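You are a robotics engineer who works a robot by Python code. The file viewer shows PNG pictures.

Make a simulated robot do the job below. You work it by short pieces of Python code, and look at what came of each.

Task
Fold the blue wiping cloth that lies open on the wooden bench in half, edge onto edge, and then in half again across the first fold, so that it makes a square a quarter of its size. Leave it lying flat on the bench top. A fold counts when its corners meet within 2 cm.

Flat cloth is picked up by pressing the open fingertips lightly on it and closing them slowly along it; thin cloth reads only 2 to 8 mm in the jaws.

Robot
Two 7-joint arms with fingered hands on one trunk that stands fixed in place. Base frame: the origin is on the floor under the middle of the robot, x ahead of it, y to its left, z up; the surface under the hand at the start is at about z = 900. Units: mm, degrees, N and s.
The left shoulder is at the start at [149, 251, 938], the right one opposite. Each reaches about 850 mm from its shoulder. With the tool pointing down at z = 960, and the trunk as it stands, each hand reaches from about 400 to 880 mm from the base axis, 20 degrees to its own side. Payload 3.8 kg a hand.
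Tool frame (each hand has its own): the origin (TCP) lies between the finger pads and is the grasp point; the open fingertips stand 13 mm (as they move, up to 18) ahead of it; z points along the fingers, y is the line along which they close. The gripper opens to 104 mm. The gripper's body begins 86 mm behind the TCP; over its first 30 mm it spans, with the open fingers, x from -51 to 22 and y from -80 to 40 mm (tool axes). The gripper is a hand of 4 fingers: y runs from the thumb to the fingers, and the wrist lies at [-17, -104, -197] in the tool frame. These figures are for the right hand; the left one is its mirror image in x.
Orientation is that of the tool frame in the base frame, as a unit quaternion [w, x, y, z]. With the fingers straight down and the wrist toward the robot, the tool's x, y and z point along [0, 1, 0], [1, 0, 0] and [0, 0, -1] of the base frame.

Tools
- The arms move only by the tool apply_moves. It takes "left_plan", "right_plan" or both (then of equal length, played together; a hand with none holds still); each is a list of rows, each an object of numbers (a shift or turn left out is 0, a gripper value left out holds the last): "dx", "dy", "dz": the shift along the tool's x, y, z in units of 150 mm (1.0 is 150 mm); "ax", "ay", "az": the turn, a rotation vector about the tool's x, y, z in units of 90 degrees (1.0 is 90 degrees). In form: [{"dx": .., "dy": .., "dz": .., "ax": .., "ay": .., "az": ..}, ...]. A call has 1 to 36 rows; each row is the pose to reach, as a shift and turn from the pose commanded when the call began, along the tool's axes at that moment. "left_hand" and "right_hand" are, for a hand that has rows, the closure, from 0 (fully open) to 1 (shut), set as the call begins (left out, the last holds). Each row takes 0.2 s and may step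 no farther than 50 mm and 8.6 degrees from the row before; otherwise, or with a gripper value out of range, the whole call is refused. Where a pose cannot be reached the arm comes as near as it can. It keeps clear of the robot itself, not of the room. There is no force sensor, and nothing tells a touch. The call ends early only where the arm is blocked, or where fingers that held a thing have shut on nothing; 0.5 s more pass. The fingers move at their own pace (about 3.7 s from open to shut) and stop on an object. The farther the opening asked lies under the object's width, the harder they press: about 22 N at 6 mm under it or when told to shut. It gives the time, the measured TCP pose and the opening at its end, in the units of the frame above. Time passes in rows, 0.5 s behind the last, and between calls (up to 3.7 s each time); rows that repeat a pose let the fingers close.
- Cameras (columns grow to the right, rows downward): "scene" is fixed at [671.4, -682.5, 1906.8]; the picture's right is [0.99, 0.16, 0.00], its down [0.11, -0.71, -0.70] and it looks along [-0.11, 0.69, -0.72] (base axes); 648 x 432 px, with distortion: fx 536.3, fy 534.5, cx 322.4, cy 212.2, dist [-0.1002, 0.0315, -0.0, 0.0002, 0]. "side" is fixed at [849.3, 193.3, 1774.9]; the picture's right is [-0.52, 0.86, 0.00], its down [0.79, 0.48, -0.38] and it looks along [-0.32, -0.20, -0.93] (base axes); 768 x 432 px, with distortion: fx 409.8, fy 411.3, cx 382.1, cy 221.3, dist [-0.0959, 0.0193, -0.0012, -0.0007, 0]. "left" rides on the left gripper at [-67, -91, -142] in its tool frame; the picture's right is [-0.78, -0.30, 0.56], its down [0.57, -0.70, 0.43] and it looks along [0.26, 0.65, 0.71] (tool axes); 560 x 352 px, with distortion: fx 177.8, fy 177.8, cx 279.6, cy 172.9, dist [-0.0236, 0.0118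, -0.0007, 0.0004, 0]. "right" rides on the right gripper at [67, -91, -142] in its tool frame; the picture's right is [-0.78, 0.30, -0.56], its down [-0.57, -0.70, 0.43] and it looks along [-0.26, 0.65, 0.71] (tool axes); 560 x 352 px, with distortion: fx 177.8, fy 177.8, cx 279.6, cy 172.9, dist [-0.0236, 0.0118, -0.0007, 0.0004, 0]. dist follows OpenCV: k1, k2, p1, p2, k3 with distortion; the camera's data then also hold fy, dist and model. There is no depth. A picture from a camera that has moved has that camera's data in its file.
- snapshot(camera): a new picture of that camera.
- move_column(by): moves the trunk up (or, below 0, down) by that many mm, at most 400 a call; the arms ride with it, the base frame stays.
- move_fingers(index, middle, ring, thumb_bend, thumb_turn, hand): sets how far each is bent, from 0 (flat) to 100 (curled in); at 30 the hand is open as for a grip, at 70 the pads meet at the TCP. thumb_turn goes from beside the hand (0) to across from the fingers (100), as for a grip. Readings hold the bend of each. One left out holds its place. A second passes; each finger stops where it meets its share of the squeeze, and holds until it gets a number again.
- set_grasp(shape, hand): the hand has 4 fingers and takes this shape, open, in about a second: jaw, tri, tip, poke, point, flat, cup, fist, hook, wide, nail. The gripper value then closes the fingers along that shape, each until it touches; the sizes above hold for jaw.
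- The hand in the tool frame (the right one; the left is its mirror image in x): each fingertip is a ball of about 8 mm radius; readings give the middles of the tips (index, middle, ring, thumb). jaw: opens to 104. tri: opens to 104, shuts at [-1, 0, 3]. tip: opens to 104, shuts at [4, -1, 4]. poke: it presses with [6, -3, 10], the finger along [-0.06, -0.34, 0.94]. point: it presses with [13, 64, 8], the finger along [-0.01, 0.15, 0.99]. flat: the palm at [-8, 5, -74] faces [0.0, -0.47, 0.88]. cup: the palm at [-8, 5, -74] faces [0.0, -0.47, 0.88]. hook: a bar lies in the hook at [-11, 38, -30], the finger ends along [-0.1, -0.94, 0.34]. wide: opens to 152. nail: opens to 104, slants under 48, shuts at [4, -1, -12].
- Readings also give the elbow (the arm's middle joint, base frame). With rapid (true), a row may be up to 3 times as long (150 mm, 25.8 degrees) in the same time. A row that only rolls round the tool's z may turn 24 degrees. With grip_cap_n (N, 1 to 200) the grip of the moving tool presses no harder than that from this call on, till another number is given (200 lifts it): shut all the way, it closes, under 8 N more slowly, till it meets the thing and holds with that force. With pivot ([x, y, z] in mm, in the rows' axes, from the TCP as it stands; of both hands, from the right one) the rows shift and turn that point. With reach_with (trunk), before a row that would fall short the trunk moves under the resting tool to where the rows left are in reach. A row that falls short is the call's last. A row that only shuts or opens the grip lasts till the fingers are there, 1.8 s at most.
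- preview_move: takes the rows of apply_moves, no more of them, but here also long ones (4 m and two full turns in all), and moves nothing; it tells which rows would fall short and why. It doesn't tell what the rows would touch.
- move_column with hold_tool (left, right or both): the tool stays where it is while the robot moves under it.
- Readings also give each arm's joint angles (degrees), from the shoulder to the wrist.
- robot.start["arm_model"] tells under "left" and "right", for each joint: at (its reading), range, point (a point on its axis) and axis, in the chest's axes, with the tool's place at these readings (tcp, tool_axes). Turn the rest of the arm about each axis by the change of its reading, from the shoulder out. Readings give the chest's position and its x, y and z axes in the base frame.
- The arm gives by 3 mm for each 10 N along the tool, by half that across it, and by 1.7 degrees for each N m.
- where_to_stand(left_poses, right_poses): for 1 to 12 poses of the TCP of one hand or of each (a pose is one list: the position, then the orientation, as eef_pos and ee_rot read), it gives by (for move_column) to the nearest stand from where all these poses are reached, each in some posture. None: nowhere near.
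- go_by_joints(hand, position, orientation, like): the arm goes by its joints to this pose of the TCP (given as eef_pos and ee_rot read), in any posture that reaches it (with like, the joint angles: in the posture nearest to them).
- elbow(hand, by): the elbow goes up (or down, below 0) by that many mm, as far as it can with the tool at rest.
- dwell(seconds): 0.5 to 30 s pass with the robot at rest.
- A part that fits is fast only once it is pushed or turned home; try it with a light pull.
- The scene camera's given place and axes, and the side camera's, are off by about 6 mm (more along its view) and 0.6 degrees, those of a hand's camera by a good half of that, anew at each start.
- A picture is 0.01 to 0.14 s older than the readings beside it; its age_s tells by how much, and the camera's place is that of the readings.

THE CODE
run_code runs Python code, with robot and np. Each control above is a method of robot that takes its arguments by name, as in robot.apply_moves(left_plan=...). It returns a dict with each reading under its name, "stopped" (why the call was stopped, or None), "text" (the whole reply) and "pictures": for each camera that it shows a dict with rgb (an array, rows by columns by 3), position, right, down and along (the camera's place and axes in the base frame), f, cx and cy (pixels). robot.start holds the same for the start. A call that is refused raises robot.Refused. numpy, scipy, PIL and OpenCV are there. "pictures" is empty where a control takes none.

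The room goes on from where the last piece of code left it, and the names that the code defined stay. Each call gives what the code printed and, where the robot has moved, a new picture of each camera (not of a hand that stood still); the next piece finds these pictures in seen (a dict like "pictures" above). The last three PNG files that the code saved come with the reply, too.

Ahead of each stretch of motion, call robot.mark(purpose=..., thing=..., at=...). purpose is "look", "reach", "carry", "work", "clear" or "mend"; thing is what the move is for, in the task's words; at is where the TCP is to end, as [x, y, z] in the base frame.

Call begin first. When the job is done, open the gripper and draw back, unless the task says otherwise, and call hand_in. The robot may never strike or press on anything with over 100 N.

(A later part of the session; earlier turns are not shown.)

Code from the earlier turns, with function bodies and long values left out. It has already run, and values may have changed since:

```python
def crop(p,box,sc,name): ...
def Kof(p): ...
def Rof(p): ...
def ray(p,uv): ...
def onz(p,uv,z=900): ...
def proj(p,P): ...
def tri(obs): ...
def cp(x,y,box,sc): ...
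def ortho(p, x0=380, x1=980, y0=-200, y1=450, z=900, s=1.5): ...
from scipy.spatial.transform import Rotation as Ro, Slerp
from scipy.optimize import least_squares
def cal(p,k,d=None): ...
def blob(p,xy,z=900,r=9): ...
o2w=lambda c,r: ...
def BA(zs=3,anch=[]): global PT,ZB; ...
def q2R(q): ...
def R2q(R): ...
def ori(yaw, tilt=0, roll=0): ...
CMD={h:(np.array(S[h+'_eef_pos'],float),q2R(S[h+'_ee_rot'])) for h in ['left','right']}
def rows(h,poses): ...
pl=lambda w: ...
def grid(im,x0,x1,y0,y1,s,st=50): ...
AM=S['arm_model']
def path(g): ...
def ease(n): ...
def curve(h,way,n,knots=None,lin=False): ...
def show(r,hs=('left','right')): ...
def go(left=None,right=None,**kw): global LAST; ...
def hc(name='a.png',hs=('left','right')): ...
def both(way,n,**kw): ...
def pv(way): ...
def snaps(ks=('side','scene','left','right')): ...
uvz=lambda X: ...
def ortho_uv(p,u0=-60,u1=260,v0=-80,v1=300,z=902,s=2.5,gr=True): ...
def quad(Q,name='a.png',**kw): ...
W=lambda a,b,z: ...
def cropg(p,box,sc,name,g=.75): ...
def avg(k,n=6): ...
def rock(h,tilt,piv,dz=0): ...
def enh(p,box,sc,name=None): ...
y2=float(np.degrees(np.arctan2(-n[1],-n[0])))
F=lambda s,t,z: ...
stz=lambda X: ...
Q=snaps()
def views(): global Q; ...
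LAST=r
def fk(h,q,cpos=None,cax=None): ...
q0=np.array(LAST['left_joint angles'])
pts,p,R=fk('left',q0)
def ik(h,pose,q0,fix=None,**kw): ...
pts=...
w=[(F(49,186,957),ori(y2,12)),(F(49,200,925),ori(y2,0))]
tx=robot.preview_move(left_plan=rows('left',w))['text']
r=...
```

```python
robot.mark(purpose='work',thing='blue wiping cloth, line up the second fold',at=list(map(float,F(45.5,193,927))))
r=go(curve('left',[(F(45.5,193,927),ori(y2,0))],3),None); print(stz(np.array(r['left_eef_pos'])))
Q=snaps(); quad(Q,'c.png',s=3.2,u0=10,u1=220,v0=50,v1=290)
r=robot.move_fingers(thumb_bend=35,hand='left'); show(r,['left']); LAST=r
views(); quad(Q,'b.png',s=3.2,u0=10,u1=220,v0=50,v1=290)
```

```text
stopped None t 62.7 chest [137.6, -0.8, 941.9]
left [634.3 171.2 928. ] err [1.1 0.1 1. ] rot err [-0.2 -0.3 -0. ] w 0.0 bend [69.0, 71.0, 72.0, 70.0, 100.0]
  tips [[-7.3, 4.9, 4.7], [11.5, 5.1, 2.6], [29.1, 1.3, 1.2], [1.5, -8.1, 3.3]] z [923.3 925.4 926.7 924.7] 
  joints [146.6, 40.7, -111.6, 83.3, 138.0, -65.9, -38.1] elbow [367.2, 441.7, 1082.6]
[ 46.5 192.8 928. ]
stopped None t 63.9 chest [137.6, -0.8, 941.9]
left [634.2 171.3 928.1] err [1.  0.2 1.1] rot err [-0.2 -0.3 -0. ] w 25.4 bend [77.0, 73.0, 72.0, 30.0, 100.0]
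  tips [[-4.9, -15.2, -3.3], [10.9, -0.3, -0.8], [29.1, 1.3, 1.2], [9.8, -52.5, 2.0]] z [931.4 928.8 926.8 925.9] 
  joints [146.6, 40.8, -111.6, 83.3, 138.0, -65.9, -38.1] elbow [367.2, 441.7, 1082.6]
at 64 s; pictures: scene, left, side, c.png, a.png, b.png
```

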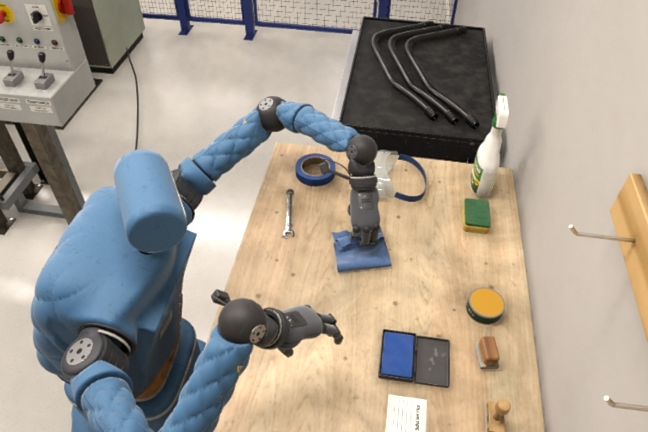

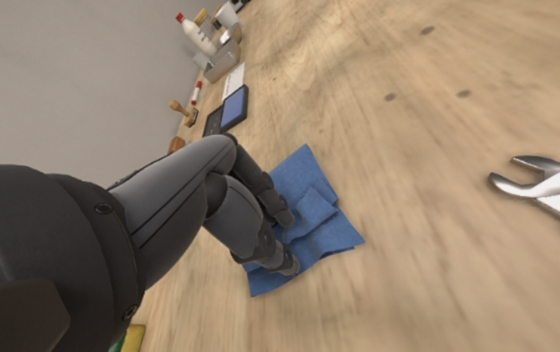

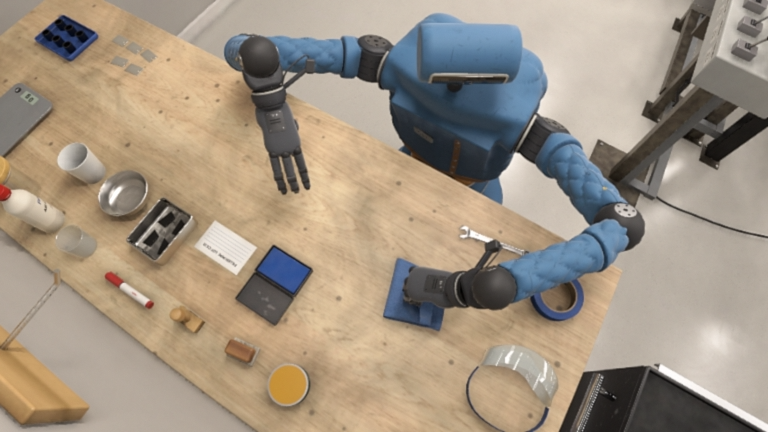

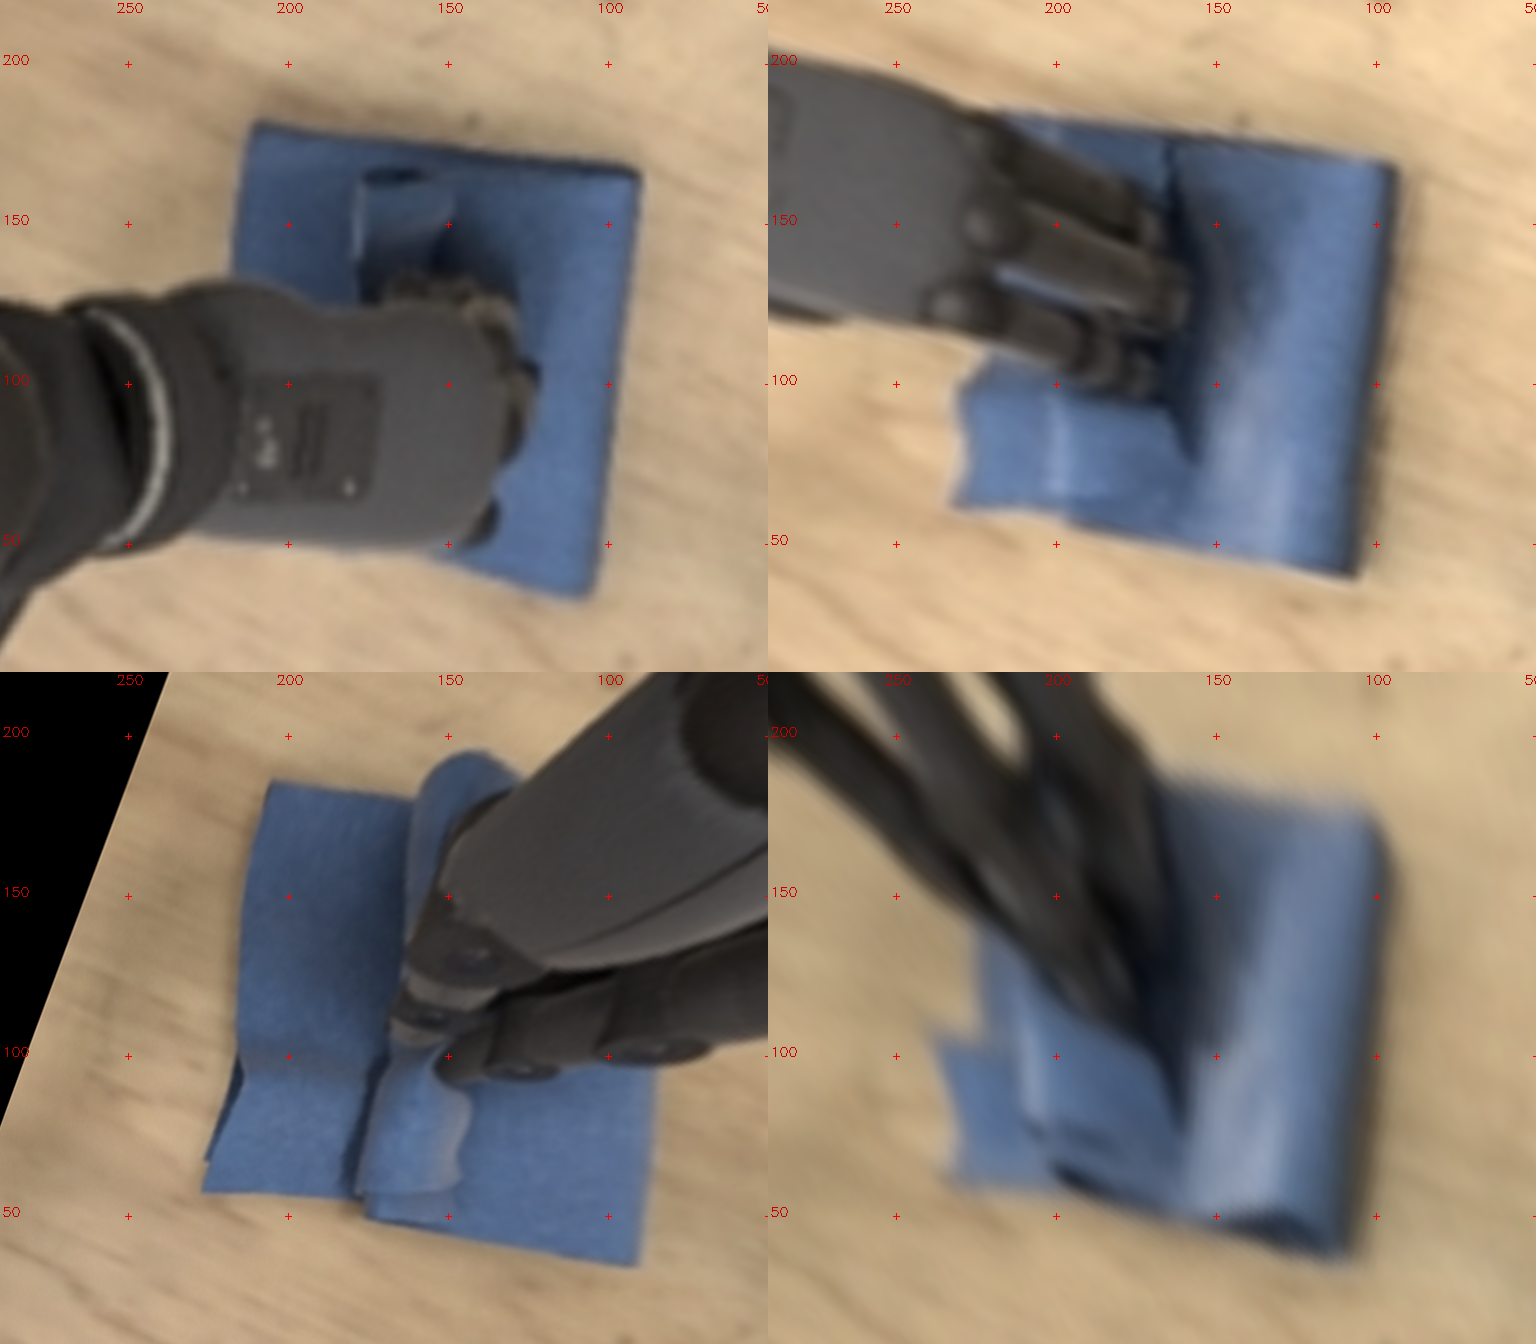

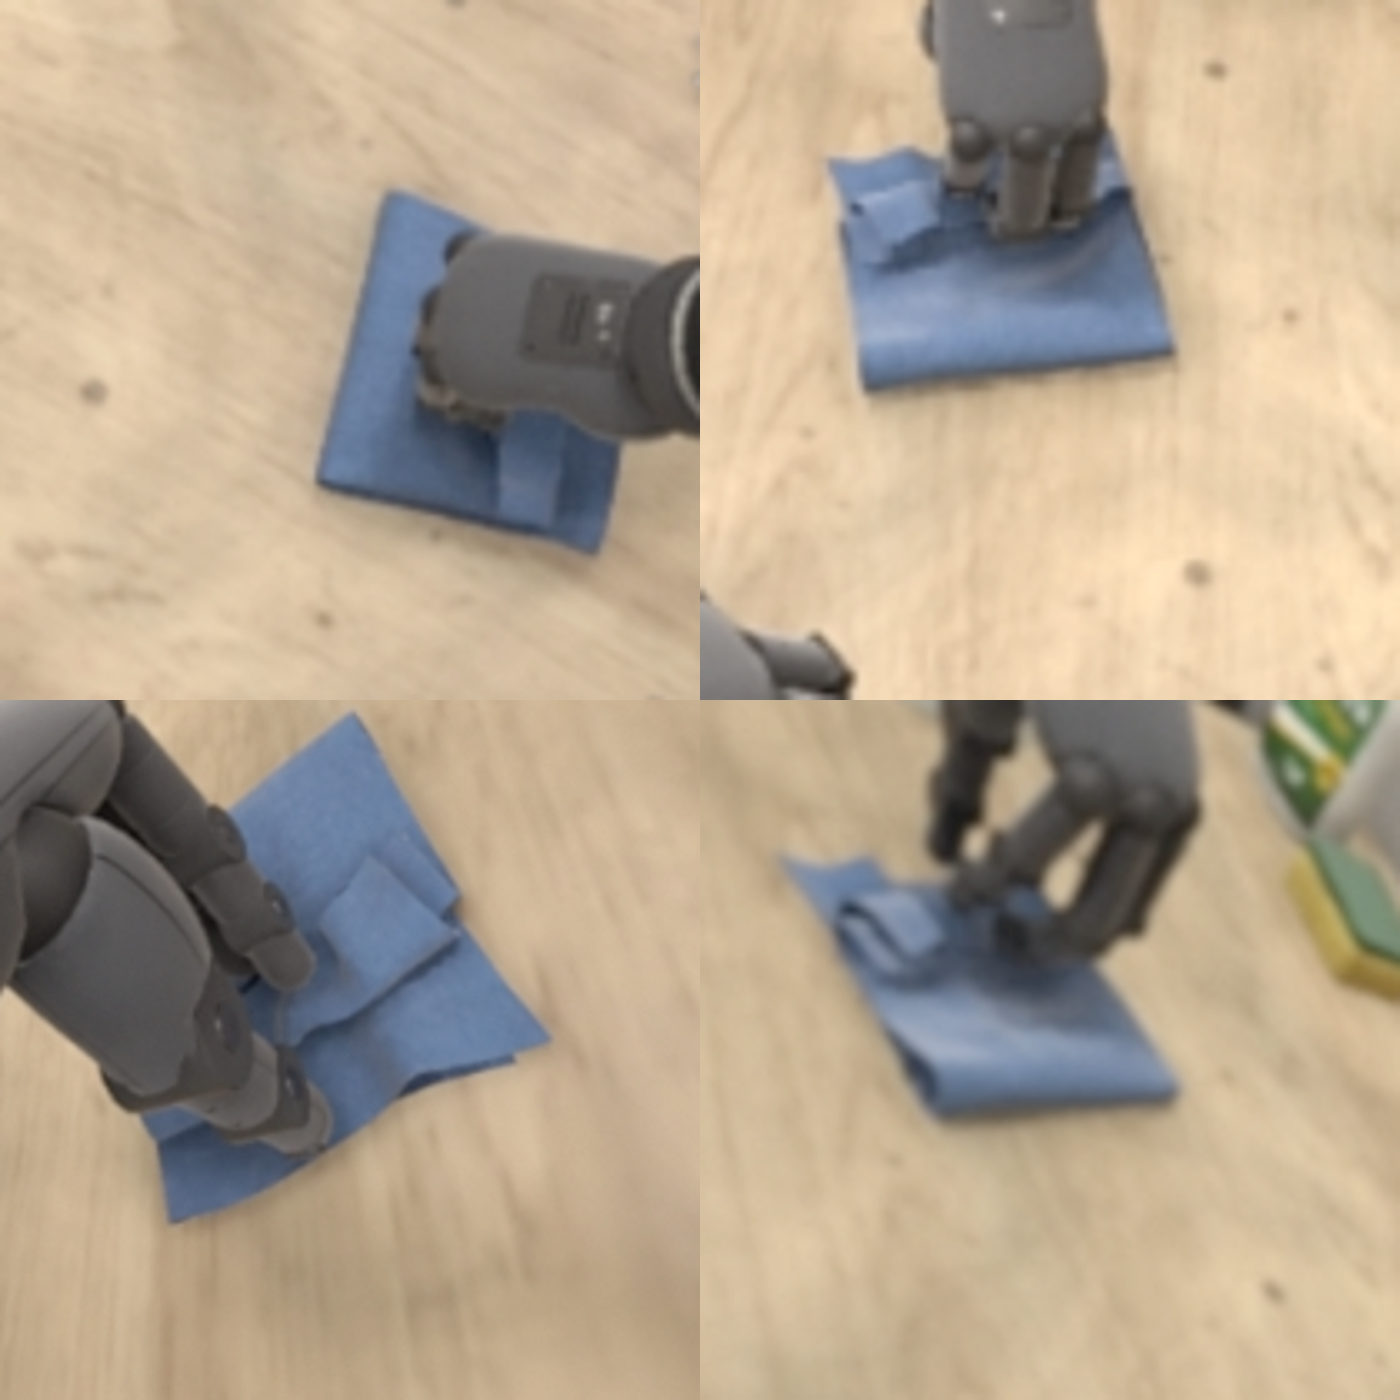

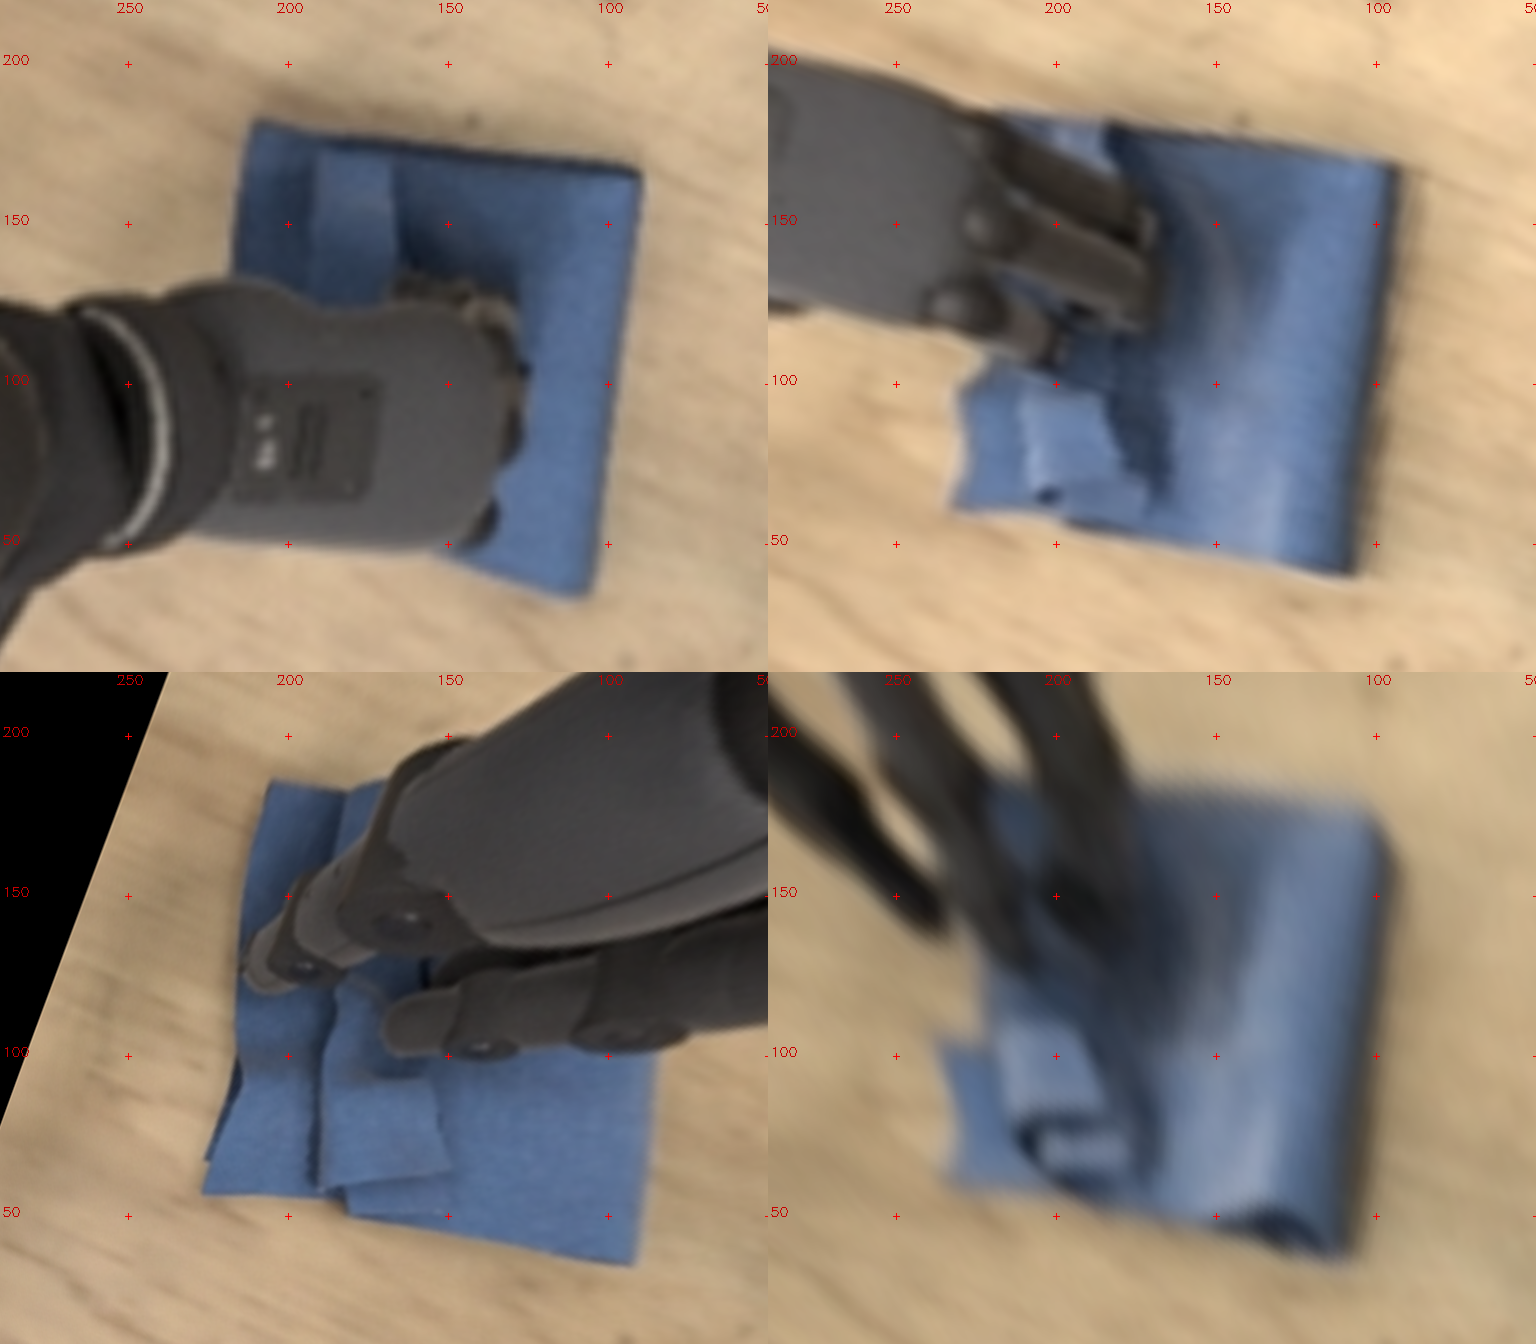

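```python
def pc(k,x,y):
    box={'side':(320,220,140),'scene':(310,205,120),'left':(200,140,210),'right':(175,20,125)}[k]
    return (Q[k],cp(x%700,y%700,box[:2],700/box[2]))
for nm,o in {'c3':[pc('left',370,853),pc('scene',898,247),pc('right',913,955)],
 'c4':[pc('left',407,828),pc('scene',872,262),pc('right',890,982)],
 'c2':[pc('left',552,1042),pc('scene',826,158),pc('right',778,855)],
 'apex3':[pc('left',457,935),pc('scene',862,198),pc('right',850,900)],
 'faredge':[pc('side',499,514),pc('scene',1126,187)],
 'farapex':[pc('side',552,526),pc('left',158,1140)],
 'far':[pc('side',598,555),pc('left',170,1224)],
 }.items():
    X,er=tri(o); print(nm,stz(X),np.array(er))
print('c1',stz(onz(*pc('left',516,1062),901.5)))
cropg(Q['right'],(185,35,265,100),14,'a.png',.7); cropg(Q['scene'],(325,220,400,280),15,'b.png',.7)
```

```text
c3 [  8.6 185.1 921.9] [3.1 5.3 2.8]
c4 [ -2.9 180.8 915.8] [4.2 5.9 2.1]
c2 [ -8.7 249.9 906.8] [0.9 2.1 1.9]
apex3 [ -0.2 217.7 916.4] [3.4 4.1 0.9]
faredge [114.8 205.4 922.6] [0.8 0.8]
farapex [112.2 226.6 913.4] [1.8 1.8]
far [118.1 248.4 907.2] [1.8 1.8]
c1 [  1.9 248.4 901.5]
at 64 s; pictures: a.png, b.png
```

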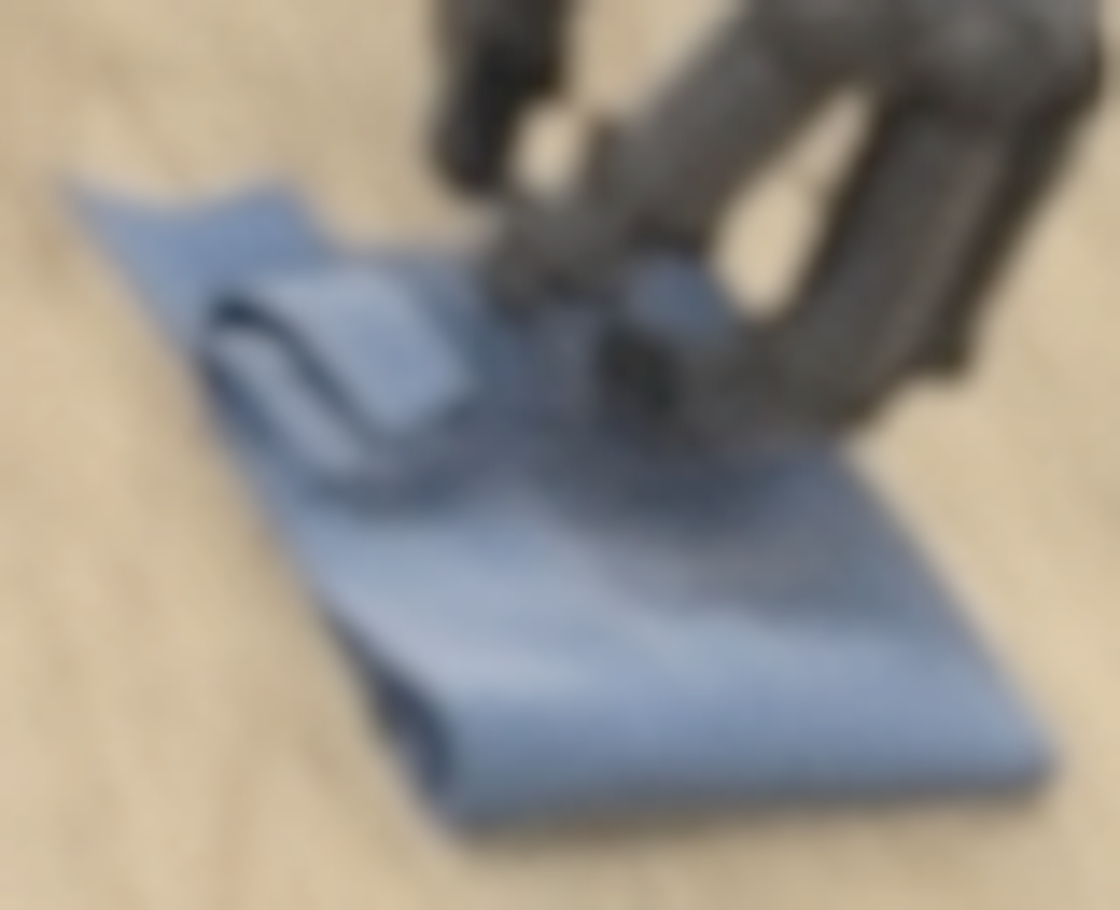

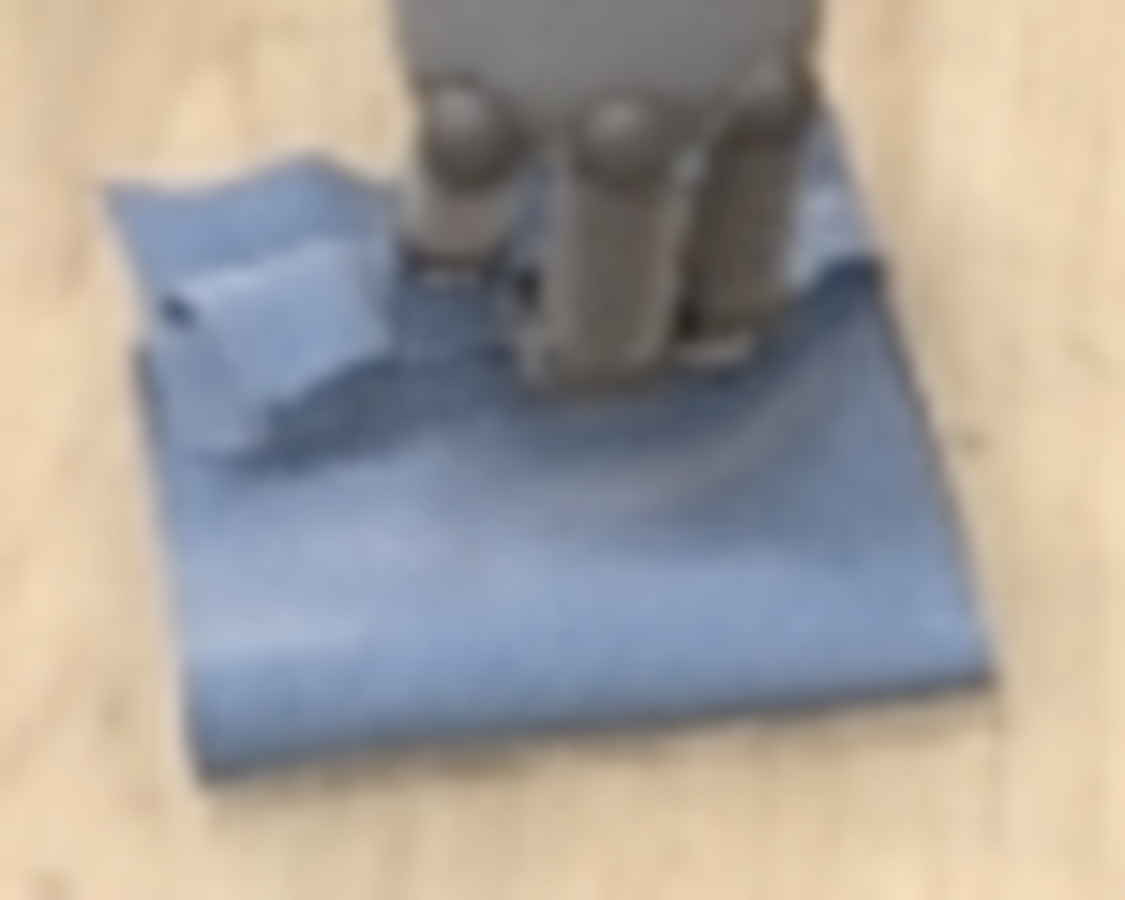

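```python
robot.mark(purpose='work',thing='blue wiping cloth, turn the hem out',at=list(map(float,F(36,184,921))))
Rs=ori(y2,-8,-3)
r=go(curve('left',[(F(38,185,933),Rs)],3),None)
r=robot.move_fingers(index=67,middle=67,ring=68,thumb_bend=25,hand='left'); show(r,['left']); LAST=r
def tips(h='left'):
    R=q2R(LAST[h+'_ee_rot']); return np.array([stz(x) for x in R.apply(LAST[h+'_fingertips'])+LAST[h+'_eef_pos']])
print(tips()); views()
```

```text
stopped None t 65.0 chest [137.6, -1.0, 941.9]
left [629.4 161.8 934.7] err [1.1 0.5 1.7] rot err [0.1 0.1 0.1] w 26.8 bend [77.0, 73.0, 72.0, 33.0, 100.0]
  tips [[-4.9, -15.2, -3.3], [10.9, -0.3, -0.8], [29.1, 1.3, 1.2], [10.9, -52.6, 3.0]] z [940.3 935.  931.9 938.6] 
  joints [147.6, 33.9, -112.6, 77.4, 137.9, -73.8, -34.9] elbow [381.1, 408.2, 1098.9]
stopped None t 66.3 chest [137.6, -1.0, 941.9]
left [629.  161.5 934.3] err [0.7 0.2 1.3] rot err [-0.   0.1  0.1] w 54.1 bend [72.0, 67.0, 68.0, 36.0, 100.0]
  tips [[-6.7, 5.0, 2.0], [11.2, 12.8, 3.7], [29.4, 11.5, 0.1], [11.2, -62.5, -0.6]] z [932.  928.3 931.1 943. ] 
  joints [147.6, 34.0, -112.5, 77.7, 137.8, -73.6, -34.9] elbow [382.2, 405.8, 1097.7]
[[ 31.9 180.3 932. ]
 [ 49.7 172.9 928.3]
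 [ 68.  173.8 931.1]
 [ 50.  246.9 943. ]]
at 66 s; pictures: scene, left, side, a.png
```

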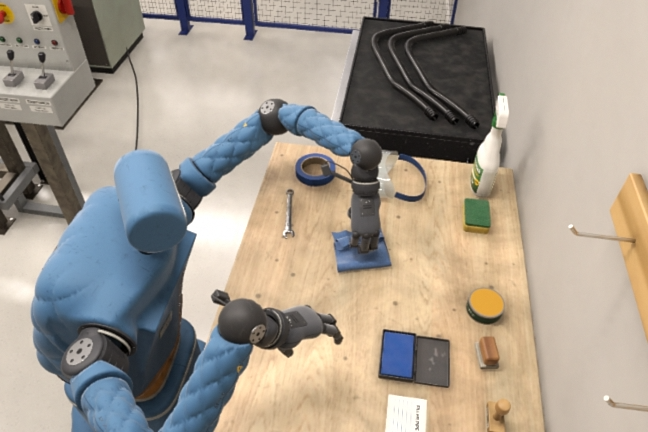

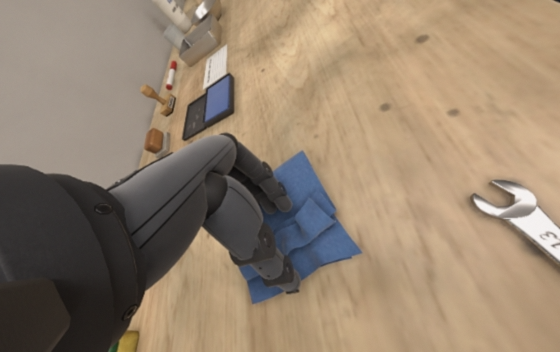

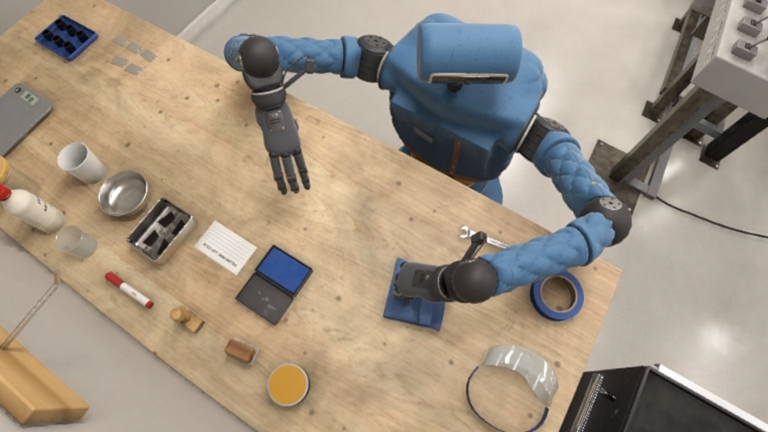

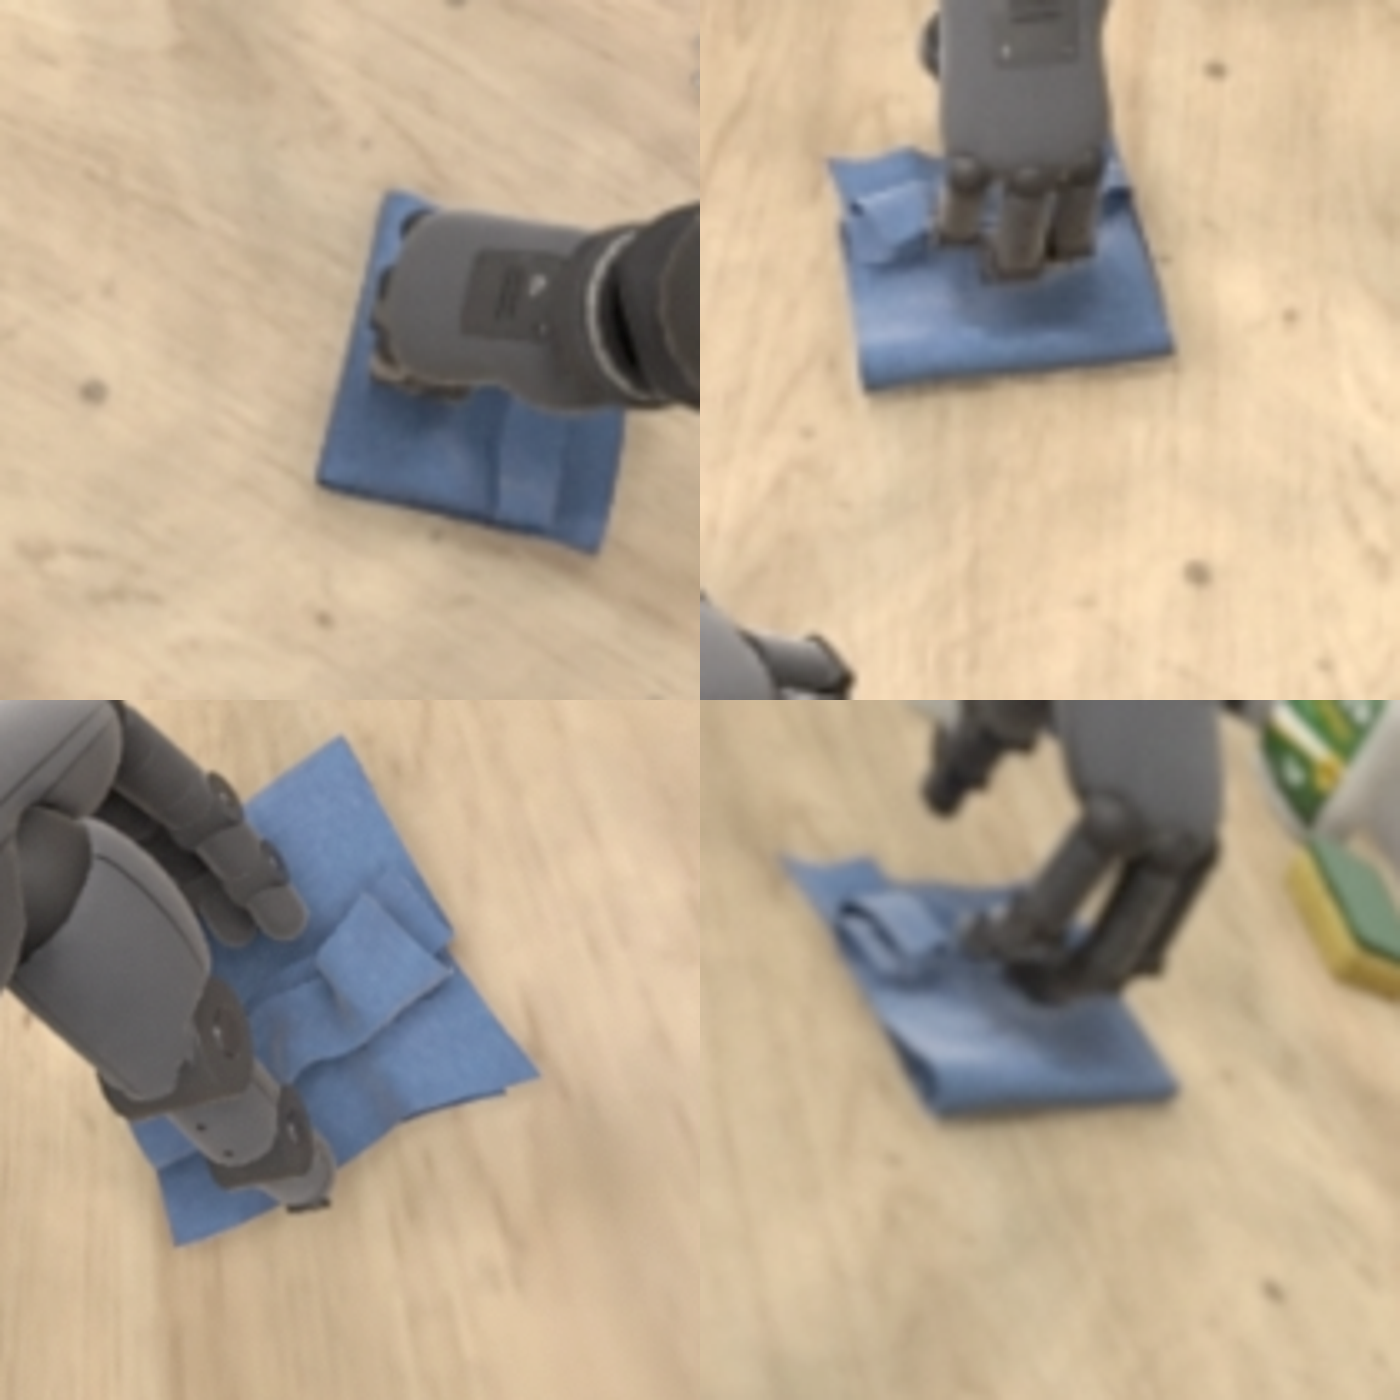

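```python
T=lambda s,t,z:(F(s,t+12,z+4.7),Rs)
r=go(curve('left',[T(37,183,917.5),T(37,194,916),T(37,200,920),T(37,206,926)],9),None)
print(tips()); views()
```

```text
stopped None t 68.4 chest [135.8, -0.1, 942.4]
left [618.4 191.6 931.1] err [ 0.4 -1.   0.4] rot err [-0.1  0.2 -0. ] w 61.7 bend [67.0, 67.0, 68.0, 36.0, 100.0]
  tips [[-8.2, 12.0, 3.7], [11.2, 12.8, 3.7], [29.4, 11.5, 0.1], [11.2, -62.5, -0.6]] z [926.2 925.1 928.  939.8] 
  joints [146.3, 39.7, -109.5, 81.0, 134.5, -75.9, -34.7] elbow [370.7, 435.4, 1085.4]
[[ 28.7 205.5 926.2]
 [ 48.1 204.8 925.1]
 [ 66.5 205.7 928. ]
 [ 48.3 278.8 939.8]]
at 68 s; pictures: scene, left, side, a.png
```

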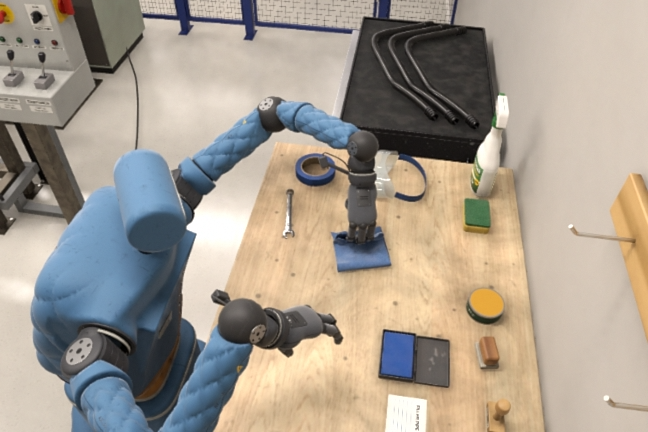

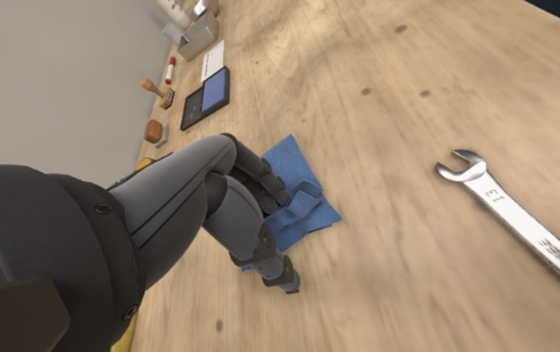

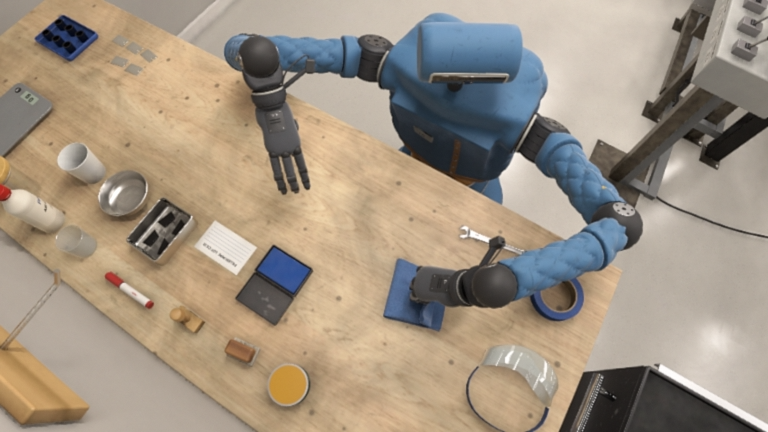

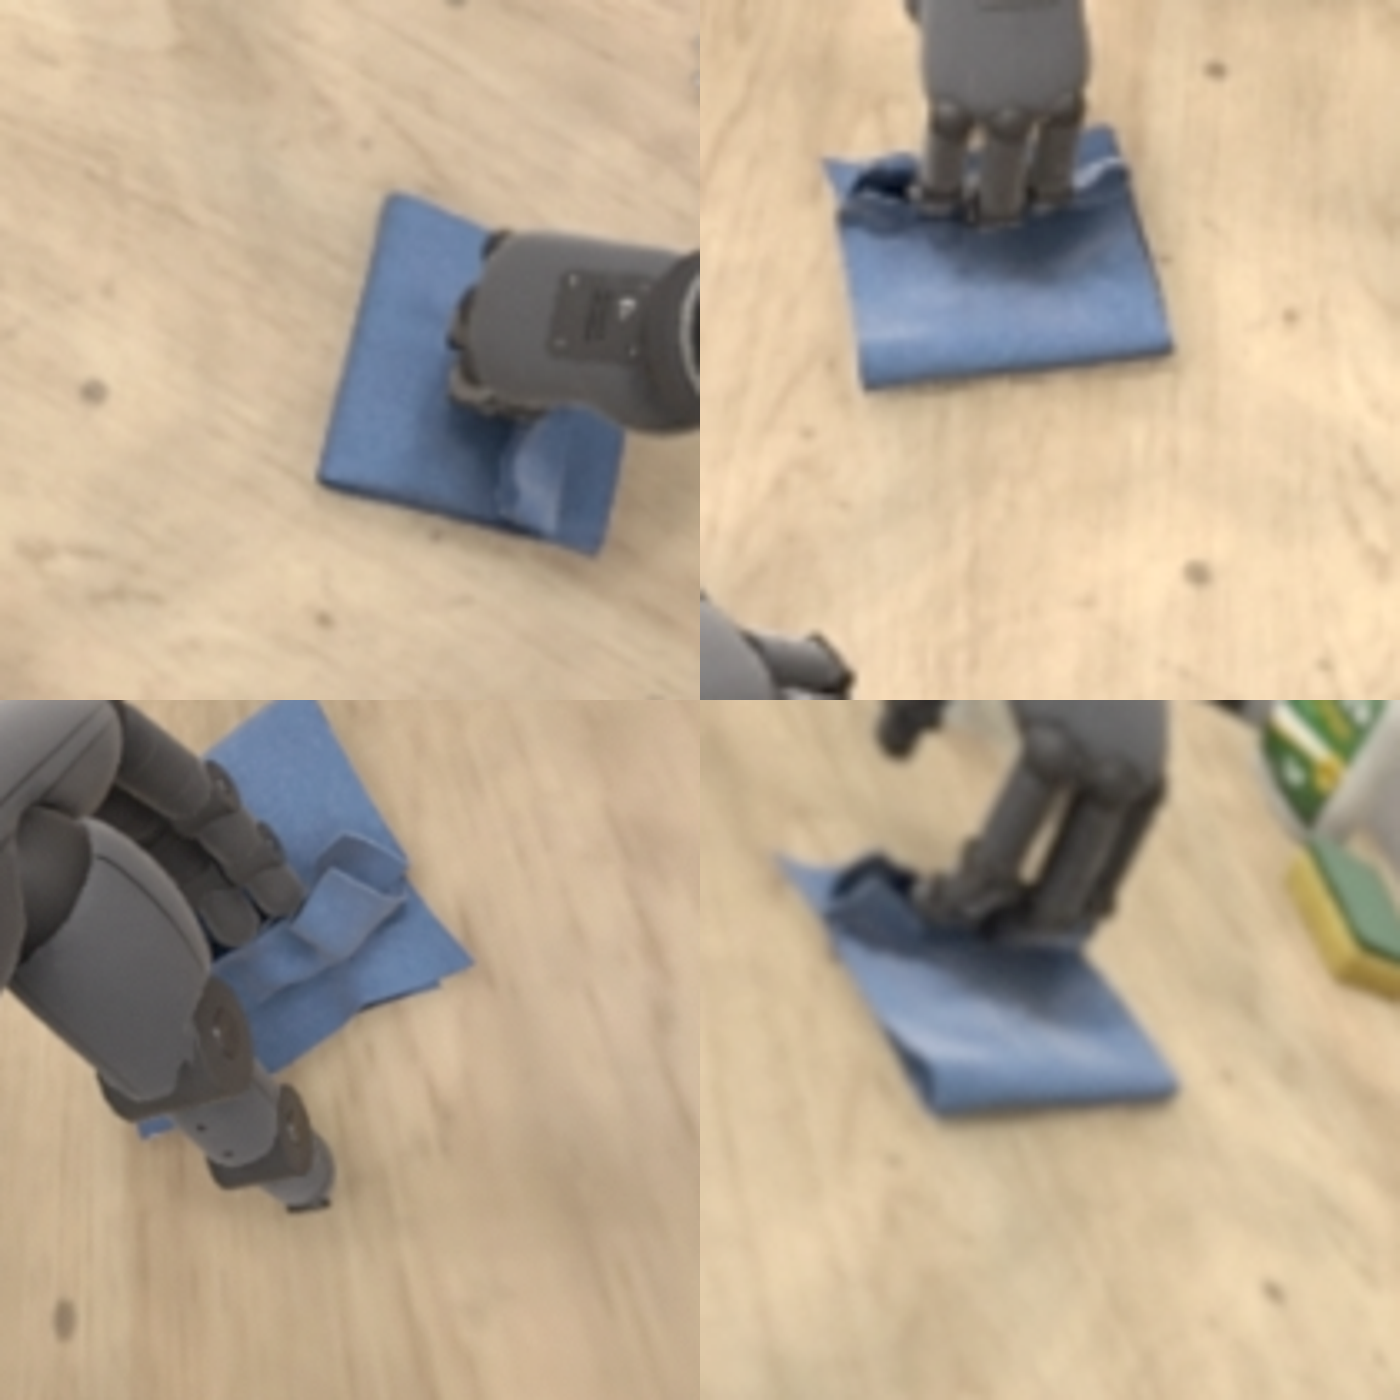

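```python
robot.mark(purpose='work',thing='blue wiping cloth, turn the hem out',at=list(map(float,T(37,243,919)[0])))
r=go(curve('left',[T(37,220,930),T(37,234,927),T(37,243,919)],8),None)
print(tips()); views(); quad(Q,'b.png',s=3.2,u0=10,u1=220,v0=50,v1=290)
```

```text
stopped None t 71.0 chest [136.5, -0.6, 942.4]
left [607.5 226.6 925.3] err [ 0.  -1.5  1.6] rot err [-0.1  0.2 -0. ] w 61.7 bend [67.0, 67.0, 68.0, 36.0, 100.0]
  tips [[-8.2, 12.0, 3.7], [11.2, 12.8, 3.7], [29.4, 11.5, 0.1], [11.2, -62.5, -0.6]] z [920.4 919.3 922.2 934. ] 
  joints [147.3, 45.1, -110.4, 84.0, 133.8, -77.3, -36.7] elbow [354.6, 458.7, 1075.4]
[[ 28.2 242.1 920.4]
 [ 47.6 241.5 919.3]
 [ 66.  242.4 922.2]
 [ 47.8 315.5 934. ]]
at 71 s; pictures: scene, left, side, a.png, b.png
```

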